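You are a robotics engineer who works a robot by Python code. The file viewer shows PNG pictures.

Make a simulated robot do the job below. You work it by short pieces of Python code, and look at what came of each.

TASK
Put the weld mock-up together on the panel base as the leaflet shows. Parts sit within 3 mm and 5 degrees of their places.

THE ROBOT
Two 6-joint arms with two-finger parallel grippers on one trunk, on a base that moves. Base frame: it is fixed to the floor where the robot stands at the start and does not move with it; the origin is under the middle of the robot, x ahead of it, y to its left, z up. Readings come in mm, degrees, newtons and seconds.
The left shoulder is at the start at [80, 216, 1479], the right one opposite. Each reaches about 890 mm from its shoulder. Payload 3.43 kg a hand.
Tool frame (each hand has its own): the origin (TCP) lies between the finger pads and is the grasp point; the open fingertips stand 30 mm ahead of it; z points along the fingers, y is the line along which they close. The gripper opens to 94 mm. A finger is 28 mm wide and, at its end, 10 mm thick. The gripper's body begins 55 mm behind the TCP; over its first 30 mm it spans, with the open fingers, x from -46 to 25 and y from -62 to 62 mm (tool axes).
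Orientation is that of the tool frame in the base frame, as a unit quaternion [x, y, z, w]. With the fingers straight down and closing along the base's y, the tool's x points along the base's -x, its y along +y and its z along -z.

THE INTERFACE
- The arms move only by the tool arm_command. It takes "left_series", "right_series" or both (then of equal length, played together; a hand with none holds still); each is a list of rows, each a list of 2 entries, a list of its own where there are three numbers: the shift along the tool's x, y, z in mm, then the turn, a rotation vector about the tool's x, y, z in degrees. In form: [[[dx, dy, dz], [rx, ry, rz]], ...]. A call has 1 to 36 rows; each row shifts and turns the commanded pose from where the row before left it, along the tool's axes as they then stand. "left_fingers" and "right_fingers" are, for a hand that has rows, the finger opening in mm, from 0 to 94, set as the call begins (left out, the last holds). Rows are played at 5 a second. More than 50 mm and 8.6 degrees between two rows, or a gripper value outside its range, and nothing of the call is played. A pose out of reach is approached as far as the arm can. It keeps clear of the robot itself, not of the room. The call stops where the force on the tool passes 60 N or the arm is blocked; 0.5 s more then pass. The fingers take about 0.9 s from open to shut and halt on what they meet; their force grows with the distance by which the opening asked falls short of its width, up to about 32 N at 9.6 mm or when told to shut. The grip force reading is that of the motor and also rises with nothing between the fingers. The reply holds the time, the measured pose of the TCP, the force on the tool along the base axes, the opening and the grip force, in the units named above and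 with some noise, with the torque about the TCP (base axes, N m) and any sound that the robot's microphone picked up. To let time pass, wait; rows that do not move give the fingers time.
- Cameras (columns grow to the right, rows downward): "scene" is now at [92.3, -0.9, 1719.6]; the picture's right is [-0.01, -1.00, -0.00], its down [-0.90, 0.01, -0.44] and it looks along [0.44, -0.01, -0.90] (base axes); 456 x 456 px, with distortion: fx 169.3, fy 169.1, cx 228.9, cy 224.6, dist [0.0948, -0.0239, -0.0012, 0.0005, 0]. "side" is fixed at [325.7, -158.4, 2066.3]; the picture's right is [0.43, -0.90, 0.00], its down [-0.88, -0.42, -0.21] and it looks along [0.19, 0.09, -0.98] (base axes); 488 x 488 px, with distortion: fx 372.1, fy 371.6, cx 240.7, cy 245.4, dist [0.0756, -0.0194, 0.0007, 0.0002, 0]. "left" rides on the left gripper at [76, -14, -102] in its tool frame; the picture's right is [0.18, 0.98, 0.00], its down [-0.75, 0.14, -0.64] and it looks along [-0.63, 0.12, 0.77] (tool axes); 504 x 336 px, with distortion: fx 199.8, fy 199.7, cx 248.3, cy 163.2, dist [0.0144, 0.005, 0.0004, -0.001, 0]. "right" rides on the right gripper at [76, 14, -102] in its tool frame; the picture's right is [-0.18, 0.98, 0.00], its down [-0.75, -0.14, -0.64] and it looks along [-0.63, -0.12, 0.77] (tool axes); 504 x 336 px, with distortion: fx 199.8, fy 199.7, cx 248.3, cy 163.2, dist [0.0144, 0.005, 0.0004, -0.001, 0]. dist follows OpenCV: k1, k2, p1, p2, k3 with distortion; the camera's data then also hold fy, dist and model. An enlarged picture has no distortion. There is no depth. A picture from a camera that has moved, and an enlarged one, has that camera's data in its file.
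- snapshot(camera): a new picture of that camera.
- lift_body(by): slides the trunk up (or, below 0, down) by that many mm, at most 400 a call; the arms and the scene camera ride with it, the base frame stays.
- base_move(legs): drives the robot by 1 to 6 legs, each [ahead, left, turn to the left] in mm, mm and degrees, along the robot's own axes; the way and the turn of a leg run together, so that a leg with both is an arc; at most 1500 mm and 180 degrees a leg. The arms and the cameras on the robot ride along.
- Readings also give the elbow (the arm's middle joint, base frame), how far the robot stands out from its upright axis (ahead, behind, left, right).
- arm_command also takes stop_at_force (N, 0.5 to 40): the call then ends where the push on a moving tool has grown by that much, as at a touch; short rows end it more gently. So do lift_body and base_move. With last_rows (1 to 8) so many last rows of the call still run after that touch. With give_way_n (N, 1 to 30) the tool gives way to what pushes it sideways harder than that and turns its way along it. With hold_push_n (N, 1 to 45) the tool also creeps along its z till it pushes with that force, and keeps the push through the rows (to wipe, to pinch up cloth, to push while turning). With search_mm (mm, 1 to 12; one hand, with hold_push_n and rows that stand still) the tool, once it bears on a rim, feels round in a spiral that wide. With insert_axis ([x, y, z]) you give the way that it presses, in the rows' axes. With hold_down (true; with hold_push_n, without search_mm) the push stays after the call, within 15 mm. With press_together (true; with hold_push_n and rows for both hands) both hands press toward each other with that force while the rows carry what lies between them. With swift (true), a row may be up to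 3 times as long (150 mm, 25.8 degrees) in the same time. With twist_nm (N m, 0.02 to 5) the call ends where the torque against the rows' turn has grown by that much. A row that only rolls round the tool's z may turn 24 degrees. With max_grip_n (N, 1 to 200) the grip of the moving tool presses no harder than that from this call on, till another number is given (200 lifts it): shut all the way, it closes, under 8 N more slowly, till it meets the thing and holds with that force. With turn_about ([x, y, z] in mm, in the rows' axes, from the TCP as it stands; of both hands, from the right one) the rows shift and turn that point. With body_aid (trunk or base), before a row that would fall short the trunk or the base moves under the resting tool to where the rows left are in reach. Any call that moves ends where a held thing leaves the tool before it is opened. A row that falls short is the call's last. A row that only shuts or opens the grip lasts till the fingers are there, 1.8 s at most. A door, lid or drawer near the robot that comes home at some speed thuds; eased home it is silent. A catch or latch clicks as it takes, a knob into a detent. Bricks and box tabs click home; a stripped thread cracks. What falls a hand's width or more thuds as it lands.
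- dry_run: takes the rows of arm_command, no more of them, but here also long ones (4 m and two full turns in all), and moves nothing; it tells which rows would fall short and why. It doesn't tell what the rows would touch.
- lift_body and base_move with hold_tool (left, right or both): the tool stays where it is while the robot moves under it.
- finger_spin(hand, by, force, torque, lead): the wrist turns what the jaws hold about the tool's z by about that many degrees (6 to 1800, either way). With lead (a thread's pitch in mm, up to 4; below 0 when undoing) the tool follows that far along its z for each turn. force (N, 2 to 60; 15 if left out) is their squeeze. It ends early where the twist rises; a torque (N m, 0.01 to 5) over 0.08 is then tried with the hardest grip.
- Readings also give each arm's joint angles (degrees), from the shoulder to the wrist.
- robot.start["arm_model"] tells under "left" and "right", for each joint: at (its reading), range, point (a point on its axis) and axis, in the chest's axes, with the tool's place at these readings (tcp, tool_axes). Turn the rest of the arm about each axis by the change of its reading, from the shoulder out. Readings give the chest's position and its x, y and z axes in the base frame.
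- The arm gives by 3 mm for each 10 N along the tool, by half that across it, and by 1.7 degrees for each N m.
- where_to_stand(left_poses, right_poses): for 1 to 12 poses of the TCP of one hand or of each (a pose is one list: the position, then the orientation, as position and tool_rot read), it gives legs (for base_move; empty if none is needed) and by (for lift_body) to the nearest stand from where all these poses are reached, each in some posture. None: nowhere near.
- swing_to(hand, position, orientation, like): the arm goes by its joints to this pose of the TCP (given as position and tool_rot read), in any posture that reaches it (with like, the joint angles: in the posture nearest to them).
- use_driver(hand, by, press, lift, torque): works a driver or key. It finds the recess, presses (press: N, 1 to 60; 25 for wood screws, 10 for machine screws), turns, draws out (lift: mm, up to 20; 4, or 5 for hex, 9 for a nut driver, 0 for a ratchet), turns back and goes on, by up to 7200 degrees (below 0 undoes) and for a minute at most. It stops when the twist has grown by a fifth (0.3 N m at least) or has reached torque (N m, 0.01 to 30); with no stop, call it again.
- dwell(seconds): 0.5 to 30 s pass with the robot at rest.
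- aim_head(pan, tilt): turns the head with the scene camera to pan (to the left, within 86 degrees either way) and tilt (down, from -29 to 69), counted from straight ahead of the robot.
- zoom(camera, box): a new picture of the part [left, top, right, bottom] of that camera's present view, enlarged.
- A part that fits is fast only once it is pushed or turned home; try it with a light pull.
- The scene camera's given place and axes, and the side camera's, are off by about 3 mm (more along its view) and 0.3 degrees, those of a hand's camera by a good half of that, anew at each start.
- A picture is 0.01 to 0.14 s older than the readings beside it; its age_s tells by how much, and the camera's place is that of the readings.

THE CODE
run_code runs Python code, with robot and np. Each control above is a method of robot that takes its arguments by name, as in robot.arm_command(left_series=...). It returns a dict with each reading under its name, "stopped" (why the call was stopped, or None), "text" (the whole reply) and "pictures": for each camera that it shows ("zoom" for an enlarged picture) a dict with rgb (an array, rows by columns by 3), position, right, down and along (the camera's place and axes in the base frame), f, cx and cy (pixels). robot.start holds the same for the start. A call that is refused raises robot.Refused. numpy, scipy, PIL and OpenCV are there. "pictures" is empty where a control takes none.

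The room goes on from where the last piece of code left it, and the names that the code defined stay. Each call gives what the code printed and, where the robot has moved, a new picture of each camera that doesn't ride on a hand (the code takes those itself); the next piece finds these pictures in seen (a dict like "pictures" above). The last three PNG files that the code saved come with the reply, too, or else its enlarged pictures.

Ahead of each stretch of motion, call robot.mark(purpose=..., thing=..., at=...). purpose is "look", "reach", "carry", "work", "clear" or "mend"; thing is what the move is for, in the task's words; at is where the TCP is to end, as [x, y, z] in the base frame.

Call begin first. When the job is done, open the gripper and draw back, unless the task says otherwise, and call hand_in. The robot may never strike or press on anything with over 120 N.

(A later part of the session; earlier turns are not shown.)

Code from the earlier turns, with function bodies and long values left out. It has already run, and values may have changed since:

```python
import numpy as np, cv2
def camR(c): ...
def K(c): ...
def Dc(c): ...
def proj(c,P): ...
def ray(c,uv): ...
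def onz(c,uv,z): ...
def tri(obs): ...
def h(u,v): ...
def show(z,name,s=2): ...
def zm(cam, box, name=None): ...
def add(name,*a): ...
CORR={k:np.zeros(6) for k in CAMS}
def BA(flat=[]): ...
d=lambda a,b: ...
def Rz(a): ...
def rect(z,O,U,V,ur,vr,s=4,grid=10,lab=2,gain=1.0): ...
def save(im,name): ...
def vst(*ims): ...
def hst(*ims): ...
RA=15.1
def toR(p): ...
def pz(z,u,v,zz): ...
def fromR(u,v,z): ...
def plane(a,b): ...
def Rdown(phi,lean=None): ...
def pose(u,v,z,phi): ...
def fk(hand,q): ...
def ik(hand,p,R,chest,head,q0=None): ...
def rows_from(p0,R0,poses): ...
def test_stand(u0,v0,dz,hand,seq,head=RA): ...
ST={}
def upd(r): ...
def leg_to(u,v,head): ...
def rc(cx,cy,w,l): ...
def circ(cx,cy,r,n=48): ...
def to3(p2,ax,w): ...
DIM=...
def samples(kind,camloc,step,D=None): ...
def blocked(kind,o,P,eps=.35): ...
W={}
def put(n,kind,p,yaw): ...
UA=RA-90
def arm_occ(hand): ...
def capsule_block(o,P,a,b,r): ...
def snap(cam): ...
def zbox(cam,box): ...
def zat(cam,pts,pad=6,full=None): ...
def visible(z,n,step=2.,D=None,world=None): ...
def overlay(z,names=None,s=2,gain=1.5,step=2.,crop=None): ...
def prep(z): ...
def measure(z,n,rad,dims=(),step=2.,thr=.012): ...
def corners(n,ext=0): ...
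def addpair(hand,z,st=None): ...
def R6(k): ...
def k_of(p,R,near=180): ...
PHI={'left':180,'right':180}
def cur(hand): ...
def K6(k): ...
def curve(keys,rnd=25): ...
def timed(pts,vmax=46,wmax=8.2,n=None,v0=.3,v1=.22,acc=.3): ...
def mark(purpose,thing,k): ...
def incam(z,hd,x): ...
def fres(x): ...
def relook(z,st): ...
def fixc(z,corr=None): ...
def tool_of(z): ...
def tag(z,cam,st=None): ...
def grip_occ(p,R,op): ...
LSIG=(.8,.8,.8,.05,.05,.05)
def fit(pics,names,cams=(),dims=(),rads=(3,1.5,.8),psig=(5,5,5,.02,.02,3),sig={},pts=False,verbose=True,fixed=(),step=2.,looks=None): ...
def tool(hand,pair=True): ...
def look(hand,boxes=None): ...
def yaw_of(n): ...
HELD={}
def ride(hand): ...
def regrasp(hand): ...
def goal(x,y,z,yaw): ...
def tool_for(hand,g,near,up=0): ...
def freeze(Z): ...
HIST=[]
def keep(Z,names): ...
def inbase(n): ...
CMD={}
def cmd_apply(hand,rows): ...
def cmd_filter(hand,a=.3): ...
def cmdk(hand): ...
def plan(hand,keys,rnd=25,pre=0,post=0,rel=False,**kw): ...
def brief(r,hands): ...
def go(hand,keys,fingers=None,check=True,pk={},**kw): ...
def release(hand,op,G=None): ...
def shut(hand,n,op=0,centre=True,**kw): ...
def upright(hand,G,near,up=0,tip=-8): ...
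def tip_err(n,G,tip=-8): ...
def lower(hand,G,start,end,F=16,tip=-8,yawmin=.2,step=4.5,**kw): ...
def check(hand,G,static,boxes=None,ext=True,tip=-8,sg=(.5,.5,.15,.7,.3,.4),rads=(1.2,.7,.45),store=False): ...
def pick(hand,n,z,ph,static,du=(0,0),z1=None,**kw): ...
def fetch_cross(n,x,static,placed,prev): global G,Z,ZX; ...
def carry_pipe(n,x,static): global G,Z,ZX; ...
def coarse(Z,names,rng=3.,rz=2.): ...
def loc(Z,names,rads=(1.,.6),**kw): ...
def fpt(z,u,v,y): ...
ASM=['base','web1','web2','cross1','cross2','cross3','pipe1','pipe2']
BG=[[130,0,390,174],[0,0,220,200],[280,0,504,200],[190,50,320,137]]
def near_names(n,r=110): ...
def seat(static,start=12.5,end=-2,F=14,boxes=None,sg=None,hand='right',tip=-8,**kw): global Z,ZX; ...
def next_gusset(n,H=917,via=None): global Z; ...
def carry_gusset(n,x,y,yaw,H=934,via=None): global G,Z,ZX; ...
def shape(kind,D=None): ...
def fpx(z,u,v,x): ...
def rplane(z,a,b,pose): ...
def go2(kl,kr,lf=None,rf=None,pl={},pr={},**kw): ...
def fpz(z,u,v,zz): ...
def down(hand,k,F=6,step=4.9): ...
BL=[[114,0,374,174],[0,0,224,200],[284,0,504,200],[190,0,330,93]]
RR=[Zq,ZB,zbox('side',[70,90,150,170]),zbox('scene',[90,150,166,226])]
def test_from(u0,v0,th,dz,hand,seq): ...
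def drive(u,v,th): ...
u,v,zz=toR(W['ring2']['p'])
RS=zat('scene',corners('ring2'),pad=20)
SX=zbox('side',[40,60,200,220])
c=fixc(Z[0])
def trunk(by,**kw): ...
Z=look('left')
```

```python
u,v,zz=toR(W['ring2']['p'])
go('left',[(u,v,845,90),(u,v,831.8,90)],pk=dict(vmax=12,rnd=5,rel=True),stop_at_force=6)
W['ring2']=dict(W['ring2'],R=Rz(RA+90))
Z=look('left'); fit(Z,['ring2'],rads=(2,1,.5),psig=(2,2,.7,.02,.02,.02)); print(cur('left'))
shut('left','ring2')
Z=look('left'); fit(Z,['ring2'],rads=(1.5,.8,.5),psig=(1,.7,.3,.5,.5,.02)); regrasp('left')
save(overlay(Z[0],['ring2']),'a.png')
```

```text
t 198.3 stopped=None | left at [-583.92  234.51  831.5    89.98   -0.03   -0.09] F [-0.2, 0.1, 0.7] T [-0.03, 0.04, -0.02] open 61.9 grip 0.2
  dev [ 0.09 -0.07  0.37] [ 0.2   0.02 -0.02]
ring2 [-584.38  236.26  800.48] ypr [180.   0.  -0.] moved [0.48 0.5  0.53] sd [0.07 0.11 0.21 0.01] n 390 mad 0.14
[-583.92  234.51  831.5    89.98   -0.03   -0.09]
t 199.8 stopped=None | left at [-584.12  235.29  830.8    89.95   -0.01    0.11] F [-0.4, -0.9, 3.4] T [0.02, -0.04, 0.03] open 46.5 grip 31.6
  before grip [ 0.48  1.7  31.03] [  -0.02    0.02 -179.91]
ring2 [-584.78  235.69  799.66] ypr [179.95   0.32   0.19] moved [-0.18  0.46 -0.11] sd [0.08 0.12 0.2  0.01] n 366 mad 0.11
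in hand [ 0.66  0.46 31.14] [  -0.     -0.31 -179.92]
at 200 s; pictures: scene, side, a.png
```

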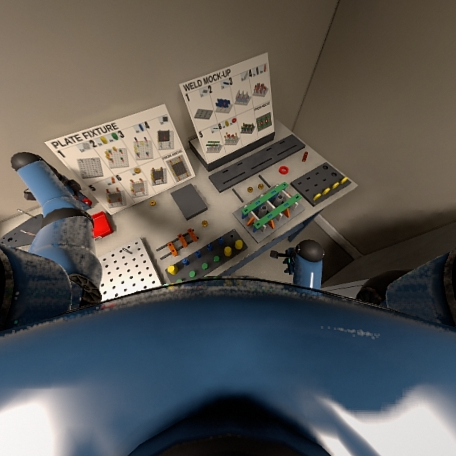

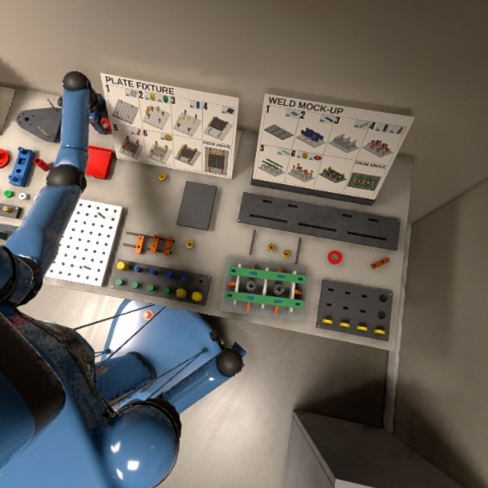

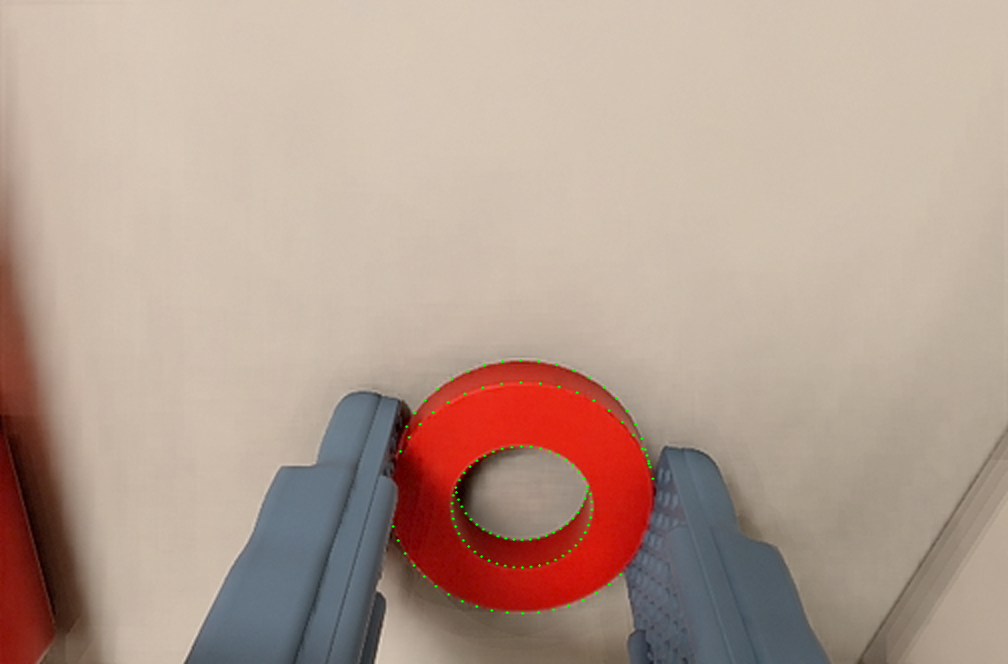

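```python
G=goal(-44.8,.45,57.8,-90); mark('carry','red ring',upright('left',G,183,tip=0))
r=trunk(225)
x,y,hd=ST['robot x, y, heading']; o=toR(np.array([x,y,0])); th=hd-RA; s_,c_=np.sin(np.radians(-th)),np.cos(np.radians(-th))
tx,ty=360.6,13.5; tgt=(o[0]+tx*s_-ty*c_,o[1]+tx*c_+ty*s_,950,183.5+th); print(tgt)
go('left',[(-598,60,1025,90),(-440,-90,985,112),tgt],pk=dict(rnd=[70,120]))
r=drive(60,-610,0)
Z=look('left',BL); loc(Z,ASM); ride('left'); fit(Z,['ring2'],rads=(1.2,.7,.45),psig=(.5,.4,.15,.7,1,.02)); regrasp('left'); print(tip_err('ring2',G,0))
save(overlay(Z[0],gain=1.6),'a.png')
```

```text
t 203.1 stopped=None | left at [-585.77  233.77 1053.9    89.83    0.08    0.22] F [0.2, -0.1, 0.1] T [-0.01, 0.02, 0.04] open 46.5 grip 32.0 | right at [  23.86 -482.58  975.9    57.44    0.11    0.12] F [-0.6, 0.2, -0.8] T [0.01, 0.0, -0.02] open 27.8 grip 0.1
[58.0, 143.1, 1474.0]
  dev [-1.79 -0.79 -2.34] [-0.17  0.12 -0.16]
  dev [-1.51 -0.15 -0.98] [ 0.01 -0.12 -0.09]
(np.float64(-142.65507882608128), np.float64(-249.58955615872168), 950, 151.2)
t 207.4 stopped=None | left at [-143.14 -248.18  949.2   151.43    0.11    0.02] F [0.8, 0.3, -0.3] T [0.0, 0.02, 0.01] open 46.5 grip 32.0
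  dev [-0.49  1.41 -0.8 ] [-0.1   0.03  0.23]
[61.112287018346684, -387.35051729646676, 32.3]
t 210.3 stopped=None | left at [  52.28 -253.26  950.    183.13   -0.03    0.15] F [0.4, -0.2, 0.0] T [-0.01, -0.05, 0.01] open 46.5 grip 31.8 | right at [ 317.39 -364.36  978.2    89.16    0.06    0.14] F [-0.4, 0.7, 0.6] T [-0.02, -0.02, 0.02] open 27.8 grip 0.1
robot [  65.23 -612.96    0.  ] -0.6999999999999993 [109.1, -242.6, 1473.0]
look ('left', 210.3) [ 0.7  -0.7   0.43  0.13  0.01 -0.02] sd [0.09 0.09 0.05] given-reading [ 0.85 -1.37 -0.69] n 3889 mad 0.16
ring2 [  52.53 -253.24  919.29] ypr [-86.89   0.17   0.43] moved [-0.2   0.18  0.  ] sd [0.09 0.07 0.13 0.01] n 352 mad 0.14
in hand [ 0.47  0.65 31.13] [   0.     -0.11 -179.59]
(array([ 4.84,  5.5 , 48.35]), array([-0.37,  0.26,  0.45]))
at 210 s; pictures: scene, side, a.png
```

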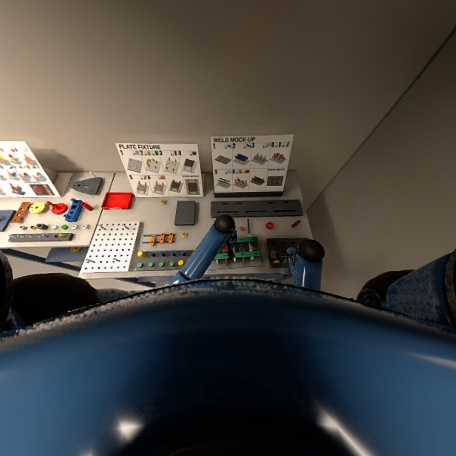

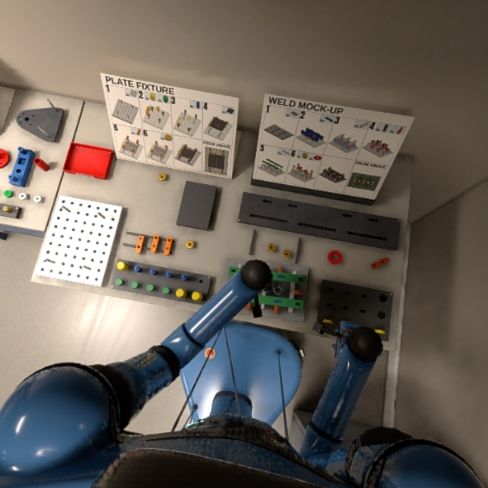

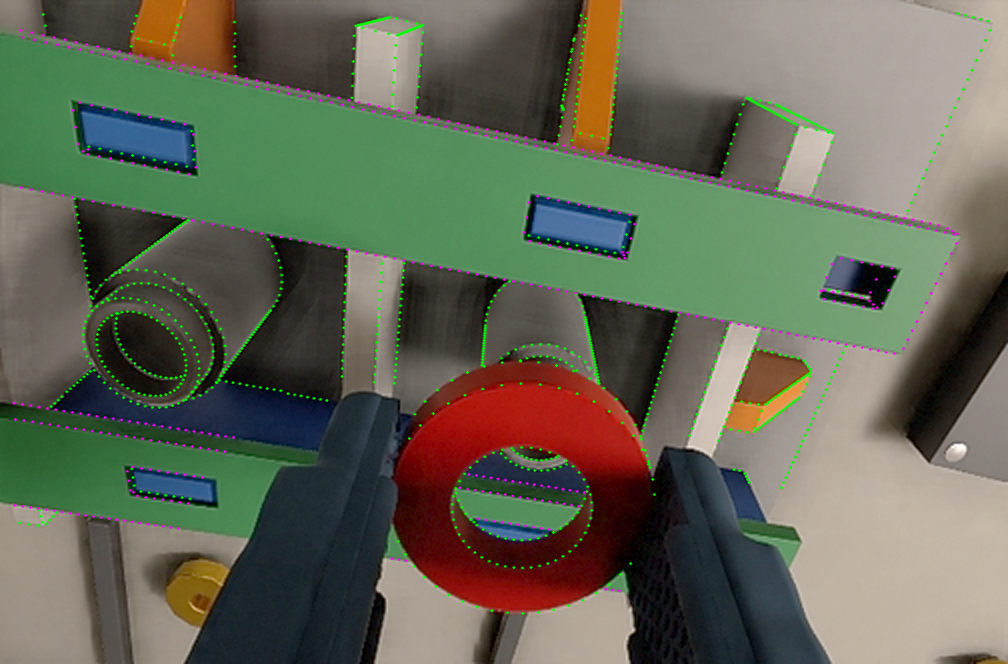

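```python
keep(Z,list(ASM))
HB=[z for z in HIST if z['t']>168 and 'web1' in z['names']]
for z in HB:
    for n in z['names']:
        if n in ASM and np.linalg.norm(z['world'][n]['p']-W[n]['p'])<3: z['world'][n]=W[n]
MS=fit(HB,None,cams=['left'],fixed=['base'],rads=(1.,.6),looks=LSIG,psig=(.4,.4,.5,.7,.15,.3),sig={'pipe1':(.4,.4,1,.3,.3,.01),'pipe2':(.4,.4,1,.3,.3,.01)},dims=['flT','pH','pTop','flS','flsl'],verbose=False,step=3)
for n in ASM[1:]: print(n,*inbase(n))
print({k:round(float(DIM[k]),2) for k in ['flT','pH','pTop','flS','flsl']},CORR['left'])
def ring_goal(p):
    w=W[p]; top=w['p']+w['R']@[0,0,DIM['pTop']]; return np.r_[top[:2],W['base']['p'][2]+58],W['base']['R']@Rz(-90)
G=ring_goal('pipe1'); Z=look('left',BL); loc(Z,ASM); ride('left')
kh=upright('left',G,183,up=14,tip=0); mid=kh.copy(); mid[2]+=12
go('left',[mid,kh],pk=dict(vmax=20,rnd=8,rel=True))
SRG=(.4,.3,.15,.5,.7,.02)
Z,ZX=check('left',G,ASM,BL,tip=0,sg=SRG)
save(overlay(Z[0],gain=1.6),'a.png')
```

```text
web1 [ 0.17 40.14  0.54] [-0.06 -0.06  0.39]
web2 [  0.36 -39.77   0.23] [-0.08 -0.02  0.62]
cross1 [-90.36  -0.07   0.21] [-89.9    0.01  -0.27]
cross2 [0.09 0.12 0.03] [-90.     0.14   0.06]
cross3 [90.07 -0.01  0.14] [-90.03  -0.05  -0.17]
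pipe1 [-44.88   0.35   1.34] [-90.     0.12   0.04]
pipe2 [44.88  0.3   1.19] [-90.    -0.02   0.04]
gus1 [-45.34 -61.63  -0.  ] [-89.73   0.15  -0.04]
gus2 [ 45.2  -61.17   0.21] [-90.5    0.02   0.39]
gus3 [111.57   0.58   0.29] [-0.02 -0.01  0.36]
gus4 [45.31 61.74  0.18] [89.94  0.02 -0.03]
gus5 [-44.71  61.46  -0.24] [90.08 -0.03 -0.05]
gus6 [-111.19   -0.23    0.39] [-179.95   -0.01    0.04]
fl1 [ 0.51 39.79 50.68] [ 0.28 -0.06 -0.32]
fl2 [ -0.38 -39.8   50.45] [ 0.2   0.01 -0.04]
{'flT': 7.55, 'pH': 56.86, 'pTop': 66.84, 'flS': 108.13, 'flsl': 14.85} [-0.22  0.52 -0.28  0.08  0.3   0.01]
look ('left', 210.3) [ 0.72 -0.7   0.41  0.04  0.05  0.03] sd [0.09 0.09 0.05] given-reading [ 0.85 -1.37 -0.69] n 3876 mad 0.12
t 211.5 stopped=None | left at [  46.7  -247.1   915.6   183.6     0.12    0.11] F [0.2, 0.5, 0.0] T [0.02, -0.01, -0.01] open 46.5 grip 31.9
  dev [ 0.26  1.94 -0.25] [-0.15 -0.06  0.14]
look ('left', 211.5) [-0.   -1.67  0.42  0.11  0.08  0.02] sd [0.07 0.06 0.04] given-reading [-0.55 -1.33  0.21] n 3155 mad 0.13
look ('scene', 211.5) [-0.16 -0.15  1.19  0.    0.02  0.03] sd [0.57 0.59 0.44] given-reading  n 1442 mad 0.15
ring2 [  47.62 -248.05  884.93] ypr [-86.39  -0.01   0.44] moved [-0.06  0.09  0.04] sd [0.09 0.07 0.13 0.01] n 358 mad 0.12
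in hand [ 0.38  0.71 31.09] [   0.     -0.16 -179.54]
  TIP ERR [-0.93  1.04 13.81] [0.13 0.08 0.46]
at 212 s; pictures: scene, side, a.png
```

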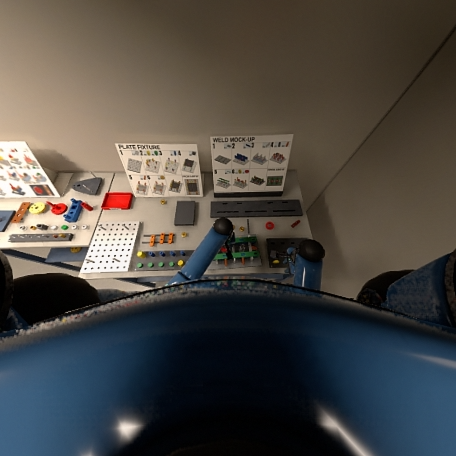

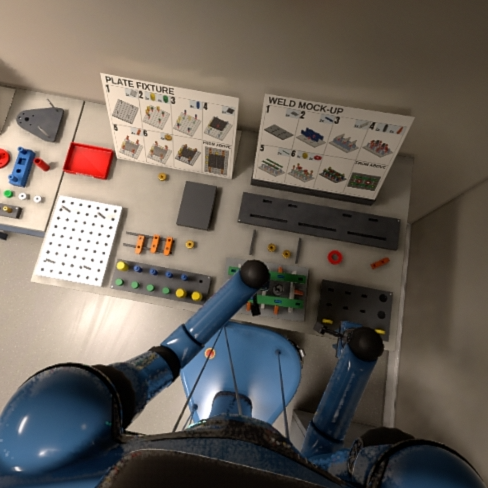

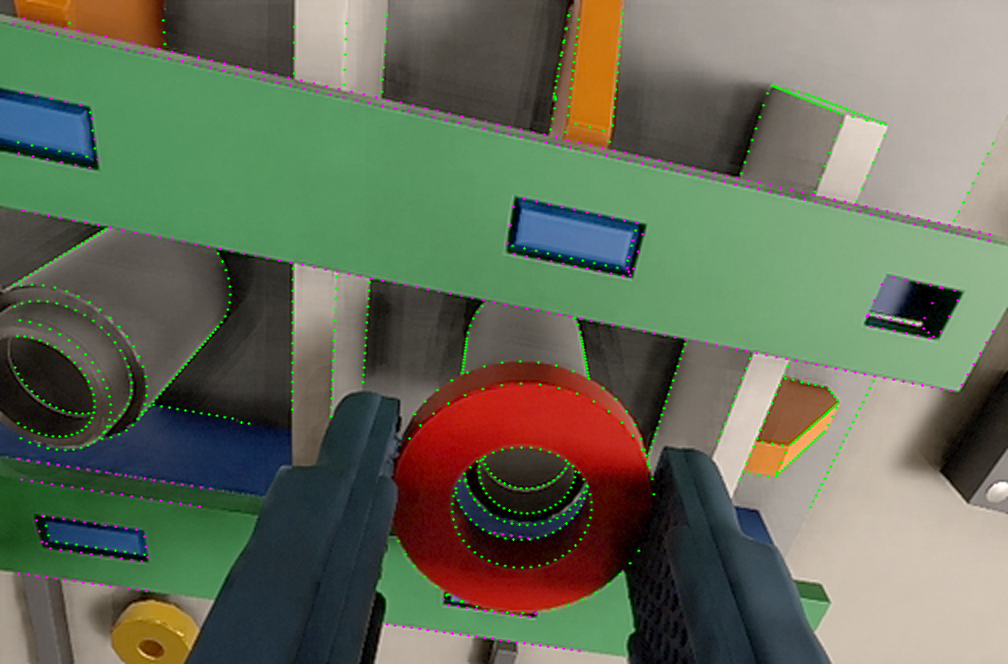

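```python
keep(Z+ZX,list(ASM))
r=seat(ASM,start=12.3,end=-1.5,F=12,boxes=BL,sg=(.4,.3,.3,.7,2,.02),hand='left',tip=0,step=3.6)
```

```text
t 212.9 stopped=None | left at [  47.78 -248.84  901.6   183.61   -0.11   -0.14] F [0.1, 0.8, 6.8] T [0.11, -0.07, -0.01] open 46.5 grip 31.7
  tip err by reading [ 0.17  0.37 -0.62] [0.13 0.36 0.34]
look ('left', 212.9) [ 0.1  -0.36  1.13 -0.03  0.07  0.03] sd [0.06 0.06 0.04] given-reading [-0.9   1.03  0.58] n 3076 mad 0.14
look ('scene', 212.9) [-0.04 -0.13  0.61 -0.    0.02  0.03] sd [0.57 0.59 0.48] given-reading  n 1385 mad 0.14
ring2 [  47.64 -249.37  871.78] ypr [-86.36   0.21   0.24] moved [ 0.24 -0.13  0.14] sd [0.12 0.09 0.19 0.01] n 309 mad 0.11
in hand [ 0.52  0.48 30.95] [   0.     -0.17 -179.63]
  TIP ERR [0.38 0.99 0.66] [0.16 0.3  0.25]
at 213 s; pictures: scene, side, a.png
```

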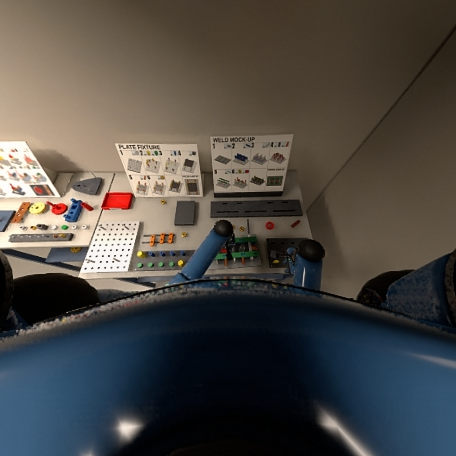

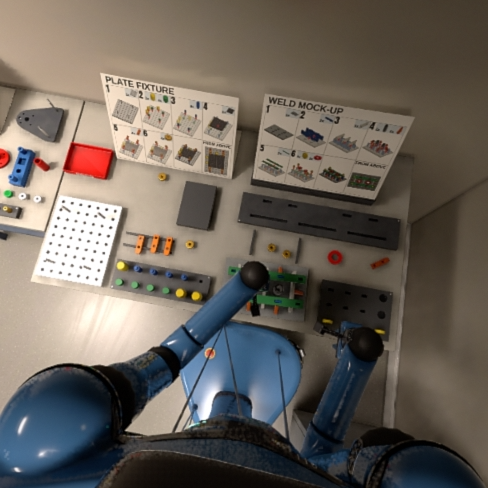

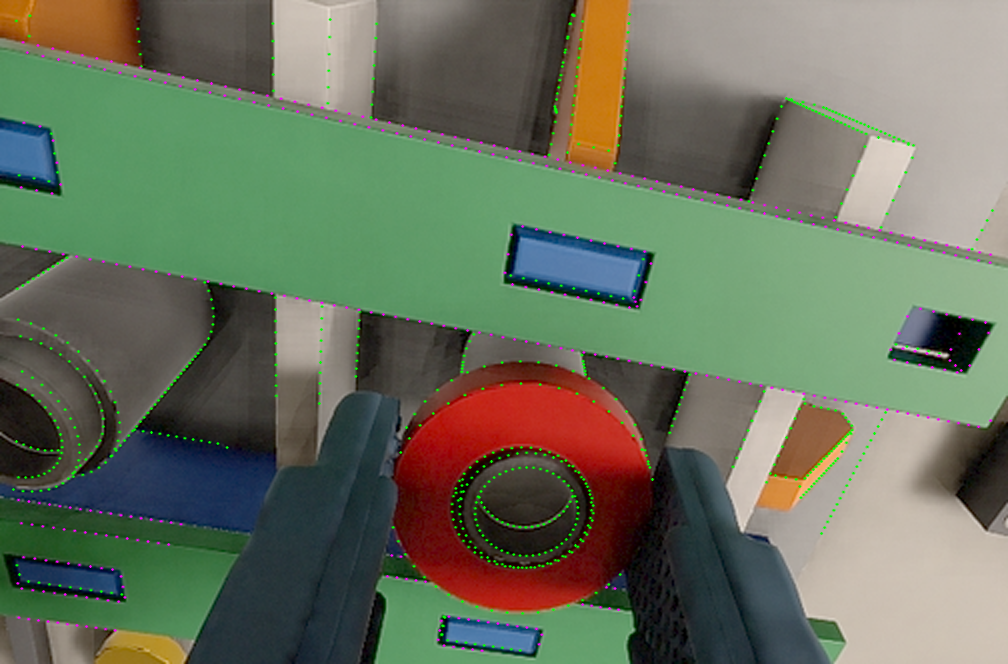

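```python
k0=cmdk('left'); mark('clear','red ring',(-260,-240,955))
ASM.append(release('left',60,G))
u,v,zz=toR(W['lug1']['p']); ph=90.2
mark('reach','yellow lug',(u,v,853.6))
go2([(k0[0],k0[1],955,k0[3]),(-260,-240,955,180)],[(u,v,905,ph),(u,v,882,ph)],pl=dict(rnd=20),pr=dict(rnd=12))
Z=look('right'); loc(Z,['base','web2','cross3','gus3','fl2','lug1']); keep(Z,['base','lug1'])
fit(Z,['lug1'],rads=(1,.6),psig=(.5,.5,.2,.7,.2,.7)); print(cur('right'))
ZX=[zat('side',corners('base')),zat('scene',corners('base'))]; keep(ZX,list(ASM))
save(overlay(Z[0],gain=1.6),'a.png'); save(overlay(ZX[1],gain=1.6),'b.png')
```

```text
t 213.9 stopped=None | left at [  48.05 -248.6   901.2   183.58   -0.1    -0.21] F [-0.6, 0.8, 0.0] T [0.02, 0.0, 0.0] open 60.7 grip 0.1
t 216.6 stopped=None | left at [-258.62 -239.7   955.4   180.18   -0.04    0.05] F [1.1, 0.1, -1.1] T [-0.02, 0.0, 0.02] open 60.7 grip 0.1 | right at [ 309.82 -312.19  881.7    90.07    0.18   -0.09] F [-0.1, 0.5, 0.1] T [-0.03, 0.02, 0.04] open 27.8 grip 0.0
  dev [1.38 0.3  0.4 ] [ 0.04 -0.05  0.18]
  dev [ 0.44  0.24 -0.3 ] [ 0.09  0.18 -0.13]
look ('right', 216.6) [ 0.57 -1.13 -0.6  -0.01  0.    0.03] sd [0.15 0.15 0.21] given-reading [-0.15 -1.57  1.04] n 198 mad 0.12
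lug1 [ 309.26 -312.46  815.88] ypr [-0.01  0.01  0.13] moved [-0.13 -0.03 -0.03] sd [0.08 0.14 0.19 0.2 ] n 168 mad 0.06
[ 311.06 -311.93  881.1    90.09    0.17   -0.09]
at 217 s; pictures: scene, side, a.png, b.png
```

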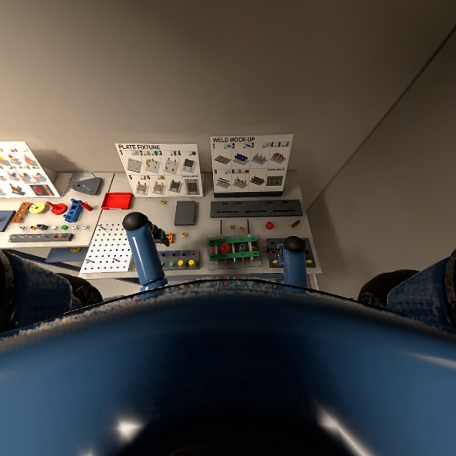

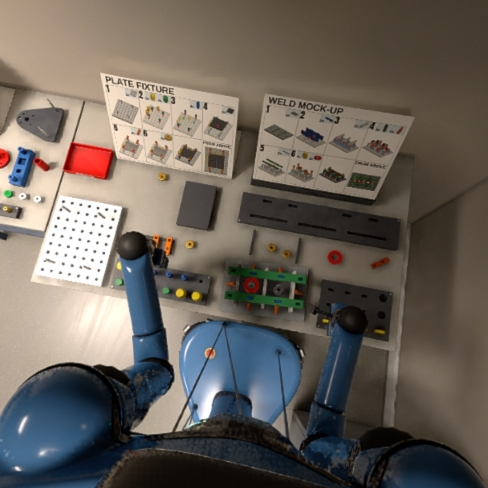

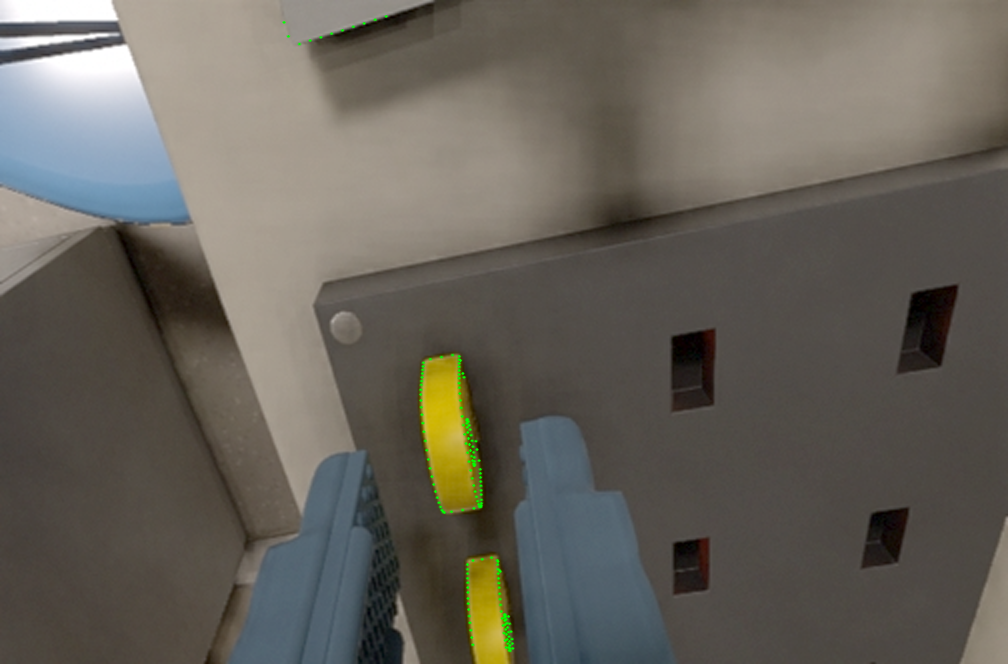

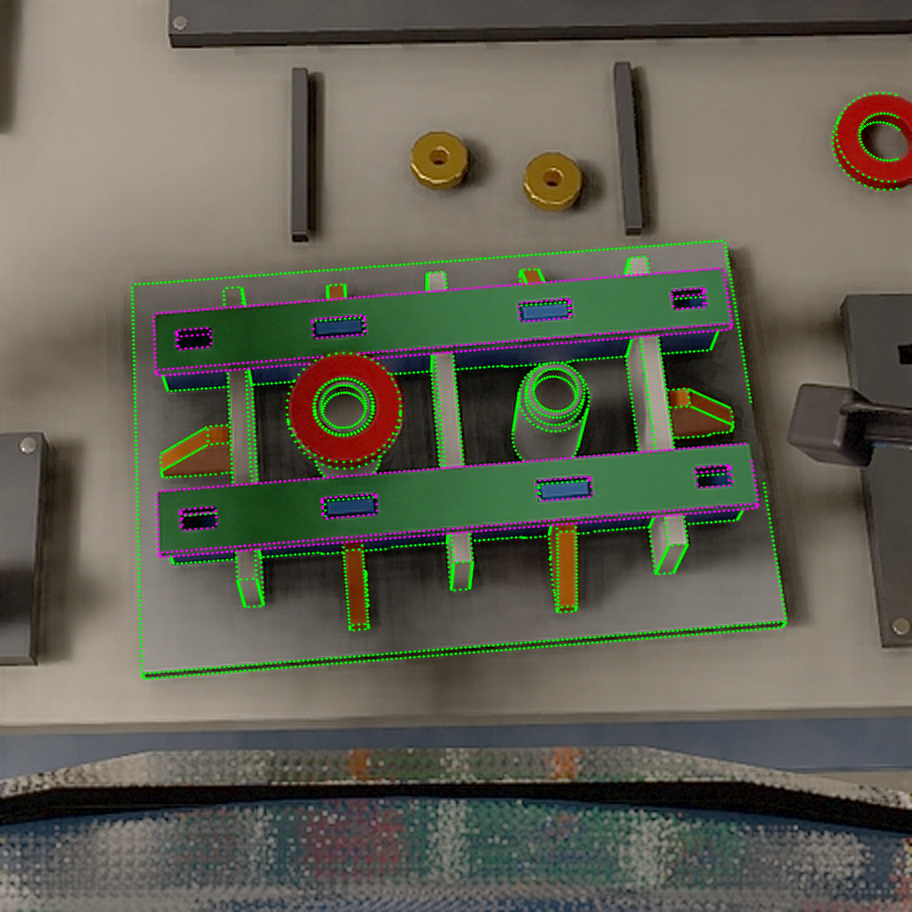

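```python
def lug_goal(fl,sx): w=W[fl]; return w['p']+w['R']@[sx*108.05,0,DIM['flT']], w['R'].copy()
SL=(.4,.4,.15,.5,.5,.3)
def carry_lug(n,fl,sx,H=938):
    global G,Z,ZX
    pick('right',n,853.6,90.1,[k for k in('lug2','lug3','lug4') if k!=n and k not in ASM]+['base'])
    G=lug_goal(fl,sx); kh=upright('right',G,93,up=12,tip=-6); k0=cmdk('right')
    mark('carry','yellow lug',upright('right',G,93,tip=-6))
    up=k0.copy(); up[2]=H; mid=kh.copy(); mid[2]=H+2
    go('right',[up,mid,kh],pk=dict(rnd=[40,12],v0=.15,acc=.25))
    Z,ZX=check('right',G,ASM,BG,sg=SL,tip=-6)
    fit(Z,[fl],rads=(.8,.5),psig=(.4,.4,.2,.3,.03,.05),step=1.5); G=lug_goal(fl,sx); print('  vs strip',*tip_err(n,G,-6))
    keep(Z+ZX,list(ASM)); save(overlay(Z[0],gain=1.6),'a.png')
carry_lug('lug1','fl1',-1)
```

```text
t 217.6 stopped=None | right at [ 310.   -313.07  852.2    90.11    0.09   -0.15] F [-0.8, 0.6, 0.5] T [0.01, 0.05, -0.02] open 27.8 grip 0.0
  dev [ 2.23 -0.16 -2.21] [ 0.21  0.2  -0.06]
look ('right', 217.6) [ 0.37  0.76  0.6  -0.02  0.01  0.04] sd [0.12 0.12 0.15] given-reading [-0.15  0.11  1.65] n 268 mad 0.07
lug1 [ 309.42 -312.42  815.89] ypr [-0.05  0.02  0.27] moved [0.17 0.04 0.01] sd [0.07 0.11 0.1  0.16] n 167 mad 0.06
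t 218.4 stopped=None | right at [ 309.91 -313.04  852.     90.11    0.08   -0.17] F [0.4, 0.6, -0.2] T [0.01, 0.01, -0.01] open 6.8 grip 32.5
  before grip [-0.1   0.01 36.9 ] [-179.8     0.05 -179.87]
t 221.4 stopped=None | right at [ -18.68 -213.4   919.7    93.67   -0.12    0.2 ] F [0.3, -0.2, 0.3] T [0.04, 0.01, -0.01] open 6.8 grip 32.0
  dev [-0.34  0.49 -0.41] [-0.19 -0.13 -0.09]
look ('right', 221.4) [-0.27 -0.22 -0.04 -0.08 -0.05 -0.02] sd [0.12 0.11 0.09] given-reading [-0.47 -1.27  1.5 ] n 2101 mad 0.23
look ('scene', 221.4) [-0.06  0.1   0.25  0.    0.   -0.01] sd [0.57 0.6  0.45] given-reading  n 632 mad 0.14
lug1 [ -18.16 -213.74  882.78] ypr [ 3.62 -0.21 -0.2 ] moved [0.14 0.07 0.02] sd [0.09 0.11 0.15 0.29] n 32 mad 0.07
in hand [-0.24  0.07 36.88] [-179.96    0.    179.98]
  TIP ERR [ 0.13  0.03 11.57] [-0.14 -0.16  0.21]
fl1 [  89.58 -206.73  863.77] ypr [ 3.75 -0.04 -0.4 ] moved [0.01 0.09 0.03] sd [0.11 0.09 0.19 0.05] n 173 mad 0.07
  vs strip [ 0.11 -0.06 11.54] [-0.14 -0.17  0.2 ]
at 221 s; pictures: scene, side, a.png
```

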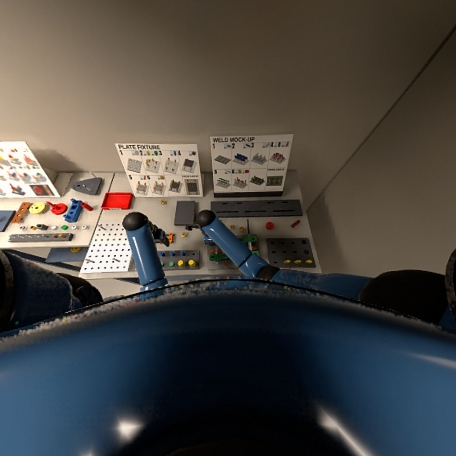

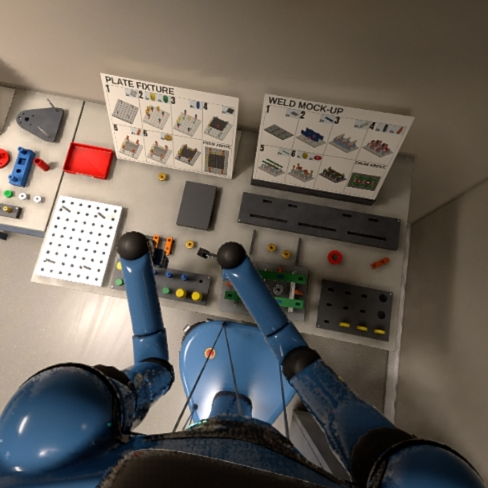

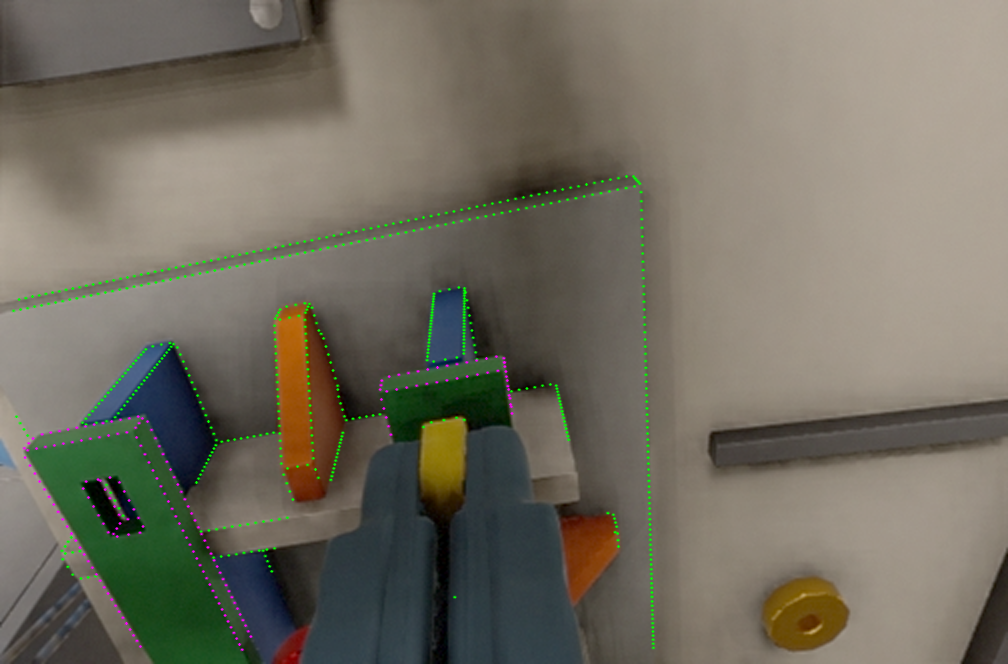

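```python
r=seat(ASM,start=10,end=-1.8,F=12,sg=SL,tip=-6,yawmin=1.2,step=4)
```

```text
t 222.6 stopped=None | right at [ -18.82 -213.16  908.5    93.6     0.06    0.07] F [-0.2, -0.7, 6.3] T [0.01, 0.02, 0.02] open 6.8 grip 31.7
  tip err by reading [-0.35  0.68  0.38] [-0.19  0.1   0.31]
look ('right', 222.6) [ 0.06 -0.59  0.4   0.03 -0.06  0.01] sd [0.12 0.1  0.08] given-reading [-0.75  0.19  1.53] n 1944 mad 0.20
look ('scene', 222.6) [-0.13  0.09  0.59  0.01  0.   -0.02] sd [0.57 0.6  0.45] given-reading  n 639 mad 0.14
lug1 [ -18.22 -213.11  872.01] ypr [ 3.56  0.04 -0.02] moved [-0.17  0.06 -0.01] sd [0.09 0.11 0.15 0.29] n 24 mad 0.06
in hand [-0.08  0.14 36.89] [-179.95    0.03  179.97]
  TIP ERR [0.06 0.67 0.77] [-0.19  0.08  0.37]
at 223 s; pictures: scene, side, a.png
```

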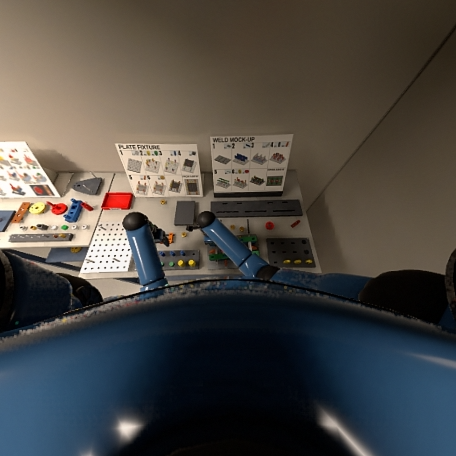

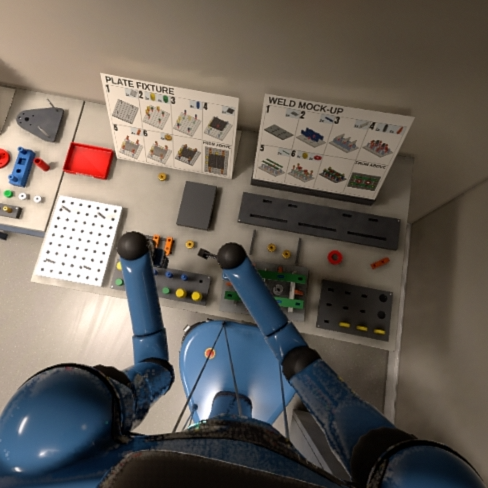

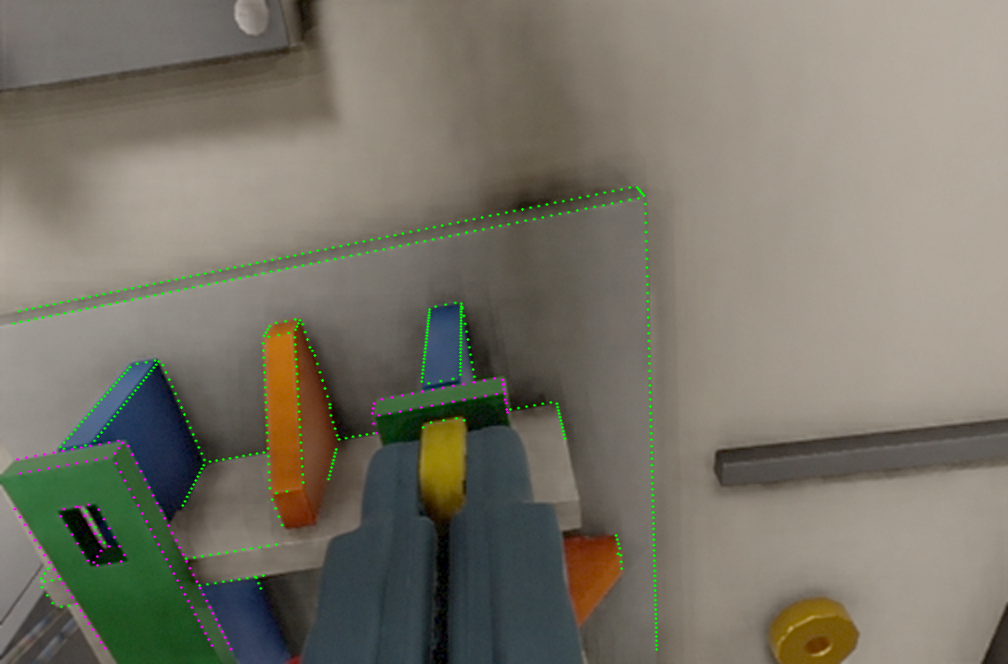

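```python
def next_lug(n,H=944):
    global Z
    mark('clear','yellow lug',cur('right')); ASM.append(release('right',28,(G[0]+[0,0,.4],G[1])))
    u,v,zz=toR(W[n]['p']); k0=cmdk('right'); up=k0.copy(); up[2]=H+4
    mark('reach','yellow lug',(u,v,853.6))
    go('right',[up,(u-8,v,H-6,90.1),(u,v,882,90.1)],pk=dict(rnd=[12,25]))
    Z=look('right'); nn=[k for k in('lug2','lug3','lug4') if k not in ASM]; loc(Z,nn)
    fit(Z,[n],rads=(1,.6),psig=(.5,.5,.2,.7,.2,.7))
for i,u in((2,364.45),(3,419.5),(4,474.5)): put('lug%d'%i,'lug',fromR(u,-312.3+.05*i,815.85),UA)
next_lug('lug2'); carry_lug('lug2','fl2',-1)
```

```text
t 223.8 stopped=None | right at [ -18.98 -212.59  908.2    93.6    -0.01    0.18] F [0.1, -0.2, 0.3] T [0.03, 0.01, 0.0] open 27.9 grip 0.1
t 226.9 stopped=None | right at [ 363.17 -309.49  882.6    90.17    0.01   -0.01] F [-0.9, -0.1, -0.1] T [-0.02, 0.0, 0.03] open 27.9 grip 0.1
  dev [-1.28  2.71  0.6 ] [0.01 0.01 0.07]
look ('right', 226.9) [-0.25 -0.82  0.92 -0.02  0.01  0.01] sd [0.14 0.23 0.33] given-reading [-0.49 -1.58  2.59] n 300 mad 0.07
lug2 [ 364.44 -312.17  815.86] ypr [-0.15  0.02  0.12] moved [-0.01  0.03  0.01] sd [0.08 0.14 0.19 0.2 ] n 167 mad 0.06
t 227.9 stopped=None | right at [ 365.31 -311.93  851.6    90.24   -0.05   -0.06] F [-0.8, -0.8, 0.4] T [0.0, -0.03, -0.04] open 27.9 grip 0.2
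  dev [ 0.71  1.67 -0.66] [ 0.05 -0.06  0.2 ]
look ('right', 227.9) [ 0.16 -0.44  0.57 -0.01  0.01 -0.02] sd [0.12 0.26 0.34] given-reading [ 0.12 -1.76  2.15] n 226 mad 0.06
lug2 [ 364.44 -312.12  815.86] ypr [-0.11  0.02  0.32] moved [-0.    0.05 -0.  ] sd [0.07 0.11 0.1  0.15] n 181 mad 0.06
t 228.6 stopped=None | right at [ 365.31 -311.93  851.9    90.24   -0.06   -0.06] F [0.3, 0.6, -1.4] T [0.03, 0.02, 0.0] open 6.9 grip 31.7
  before grip [ 1.38 -0.25 36.31] [-179.67   -0.09 -179.73]
t 231.8 stopped=None | right at [ -13.14 -293.82  920.     93.82   -0.11   -0.12] F [0.4, -0.1, 0.1] T [0.0, -0.02, -0.02] open 6.9 grip 32.0
  dev [-0.22 -0.66  0.46] [ 0.13 -0.1   0.13]
look ('right', 231.8) [ 0.04 -0.05 -0.57 -0.02 -0.13 -0.  ] sd [0.11 0.09 0.07] given-reading [ 0.96 -0.65  0.22] n 2504 mad 0.24
look ('scene', 231.8) [-0.21 -0.11  0.95  0.01  0.01  0.01] sd [0.59 0.59 0.63] given-reading  n 796 mad 0.18
lug2 [ -14.46 -293.64  883.09] ypr [ 3.87 -0.04  0.33] moved [-0.09  0.08 -0.03] sd [0.08 0.1  0.15 0.29] n 93 mad 0.07
in hand [ 1.46  0.09 36.34] [ 179.95   -0.13 -179.9 ]
  TIP ERR [-0.17 -0.37 11.86] [ 0.18 -0.06  0.46]
fl2 [  93.56 -285.96  863.61] ypr [ 3.68  0.03 -0.17] moved [ 0.04  0.35 -0.03] sd [0.11 0.09 0.19 0.05] n 186 mad 0.10
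  vs strip [-0.24 -0.74 11.88] [ 0.19 -0.07  0.5 ]
at 232 s; pictures: scene, side, a.png
```

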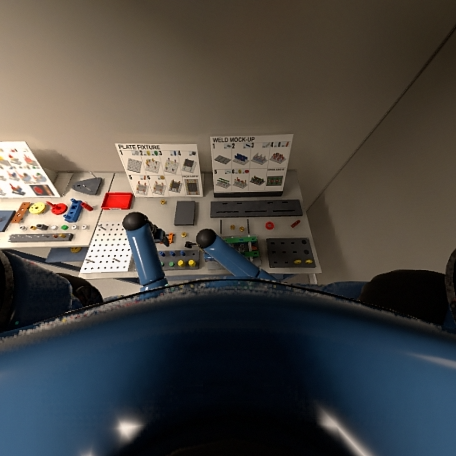

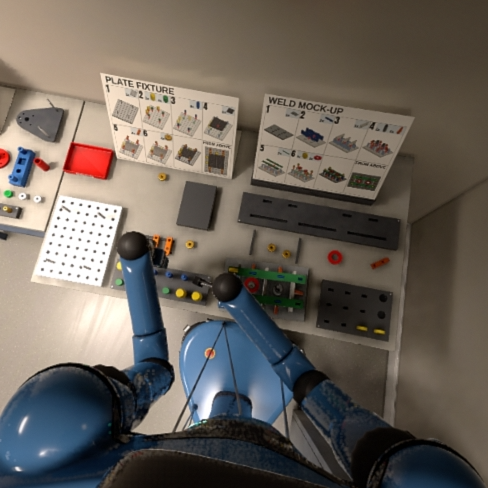

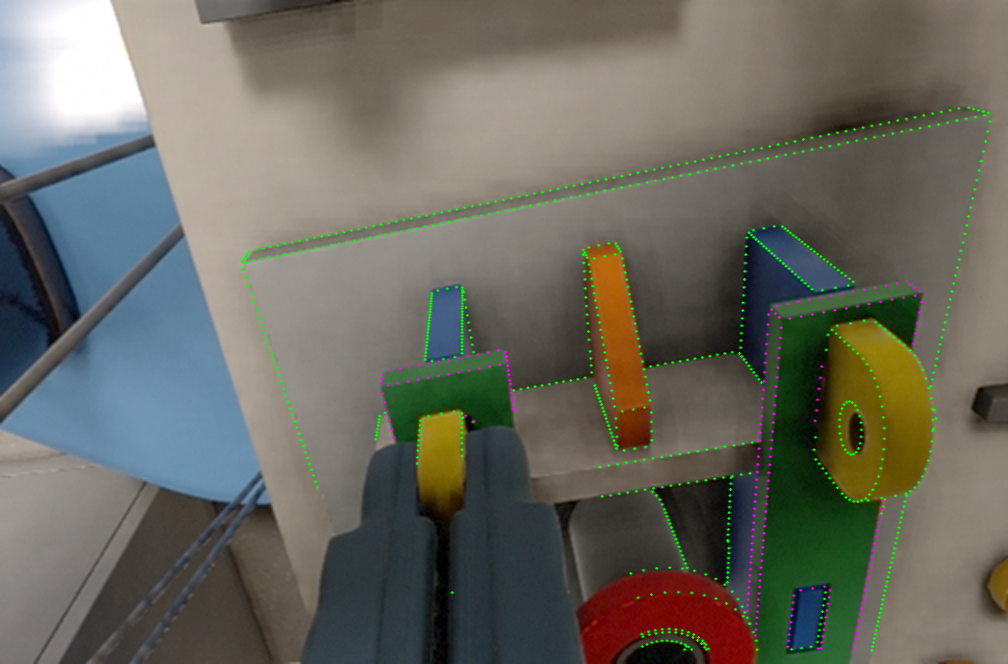

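```python
r=seat(ASM,start=10,end=-1.6,F=12,sg=SL,tip=-6,yawmin=1.2,step=4)
```

```text
t 233.0 stopped=None | right at [ -12.17 -292.53  906.5    93.78   -0.06   -0.21] F [0.2, -1.5, 8.4] T [0.01, 0.04, 0.0] open 6.9 grip 32.4
  tip err by reading [ 0.69  0.48 -1.05] [0.15 0.04 0.47]
look ('right', 233.0) [-0.6   0.53  0.55 -0.1  -0.15  0.02] sd [0.1  0.09 0.07] given-reading [-1.47 -0.43  3.24] n 2281 mad 0.23
look ('scene', 233.0) [ 0.24 -0.02  0.34 -0.    0.02  0.02] sd [0.59 0.6  0.64] given-reading  n 813 mad 0.18
lug2 [ -13.92 -292.75  870.7 ] ypr [3.89 0.01 0.48] moved [ 0.26  0.02 -0.  ] sd [0.08 0.28 0.15 0.29] n 88 mad 0.06
in hand [ 1.2   0.09 36.35] [ 179.91   -0.22 -179.84]
  TIP ERR [ 0.36  0.17 -0.51] [ 0.21 -0.02  0.65]
at 233 s; pictures: scene, side, a.png
```

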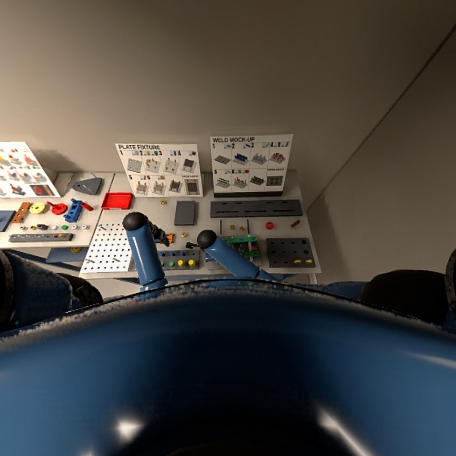

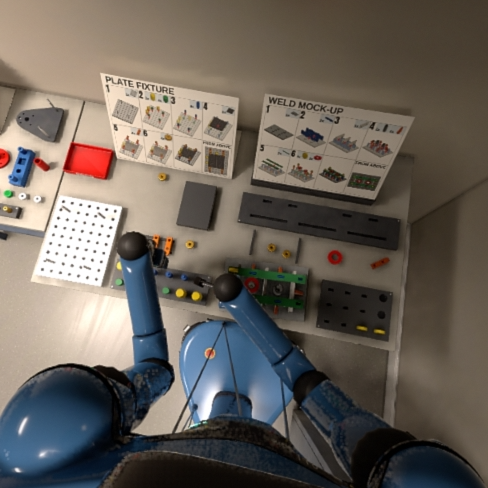

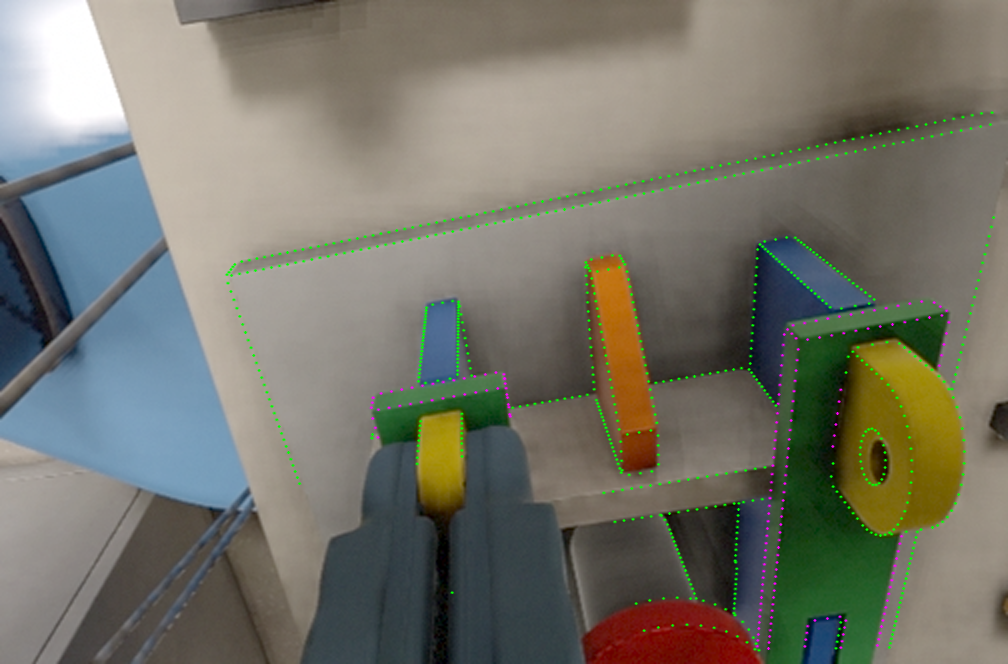

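```python
next_lug('lug3'); carry_lug('lug3','fl1',1,H=934)
```

```text
t 234.7 stopped=None | right at [ -12.45 -292.04  906.3    93.82   -0.18   -0.13] F [-0.5, 0.6, -0.7] T [-0.02, -0.01, 0.04] open 28.0 grip 0.1
t 237.9 stopped=None | right at [ 421.51 -310.53  883.1    90.02   -0.13    0.01] F [-0.1, 0.5, 0.3] T [-0.02, 0.04, -0.04] open 28.0 grip 0.0
  dev [2.01 1.62 1.1 ] [-0.01 -0.13 -0.08]
look ('right', 237.9) [-0.99  0.27 -0.24  0.    0.01  0.03] sd [0.15 0.25 0.37] given-reading [-0.95 -0.05  0.88] n 279 mad 0.06
lug3 [ 419.45 -312.07  815.84] ypr [-0.06  0.01  0.17] moved [-0.05  0.08 -0.01] sd [0.08 0.14 0.19 0.2 ] n 167 mad 0.05
t 239.0 stopped=None | right at [ 419.92 -312.58  850.6    90.08    0.     -0.1 ] F [0.6, -0.6, -0.2] T [0.02, 0.03, 0.03] open 28.0 grip 0.1
  dev [ 1.41 -0.27 -2.47] [ 0.08 -0.08 -0.04]
look ('right', 239.0) [ 0.57  0.87  1.49 -0.02  0.01 -0.01] sd [0.12 0.26 0.35] given-reading [ 0.16 -0.07  2.97] n 227 mad 0.06
lug3 [ 419.49 -312.05  815.84] ypr [-0.08  0.01  0.3 ] moved [0.04 0.02 0.  ] sd [0.07 0.12 0.1  0.15] n 179 mad 0.07
t 239.9 stopped=None | right at [ 419.12 -312.47  851.8    90.17   -0.02   -0.03] F [-0.4, -0.5, -0.2] T [0.01, 0.01, 0.0] open 6.9 grip 32.1
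  before grip [-0.25 -0.3  36.25] [-179.85   -0.03 -179.79]
t 242.5 stopped=None | right at [ 197.53 -198.62  918.7    93.74    0.18    0.15] F [-0.1, 0.2, -0.2] T [0.01, 0.0, -0.01] open 6.9 grip 32.0
  dev [ 0.38  1.04 -0.94] [-0.16  0.17 -0.02]
look ('right', 242.5) [-0.38 -0.48 -0.29  0.01 -0.01  0.01] sd [0.08 0.09 0.07] given-reading [ 0.24 -1.03  1.3 ] n 2209 mad 0.18
look ('scene', 242.5) [-0.08  0.1   0.77 -0.01  0.01  0.02] sd [0.52 0.55 0.36] given-reading  n 2548 mad 0.20
lug3 [ 197.66 -199.14  882.14] ypr [ 3.74  0.15 -0.15] moved [-0.38  0.04 -0.02] sd [0.09 0.11 0.15 0.29] n 32 mad 0.07
in hand [ 0.13  0.07 36.27] [-179.99    0.04  179.99]
  TIP ERR [ 0.28  0.39 10.75] [-0.01  0.19  0.25]
fl1 [  89.3  -206.84  863.65] ypr [ 3.8  -0.03 -0.22] moved [-0.28 -0.12 -0.12] sd [0.06 0.07 0.18 0.04] n 277 mad 0.11
  vs strip [ 0.57  0.44 10.88] [-0.06  0.18  0.07]
at 243 s; pictures: scene, side, a.png
```

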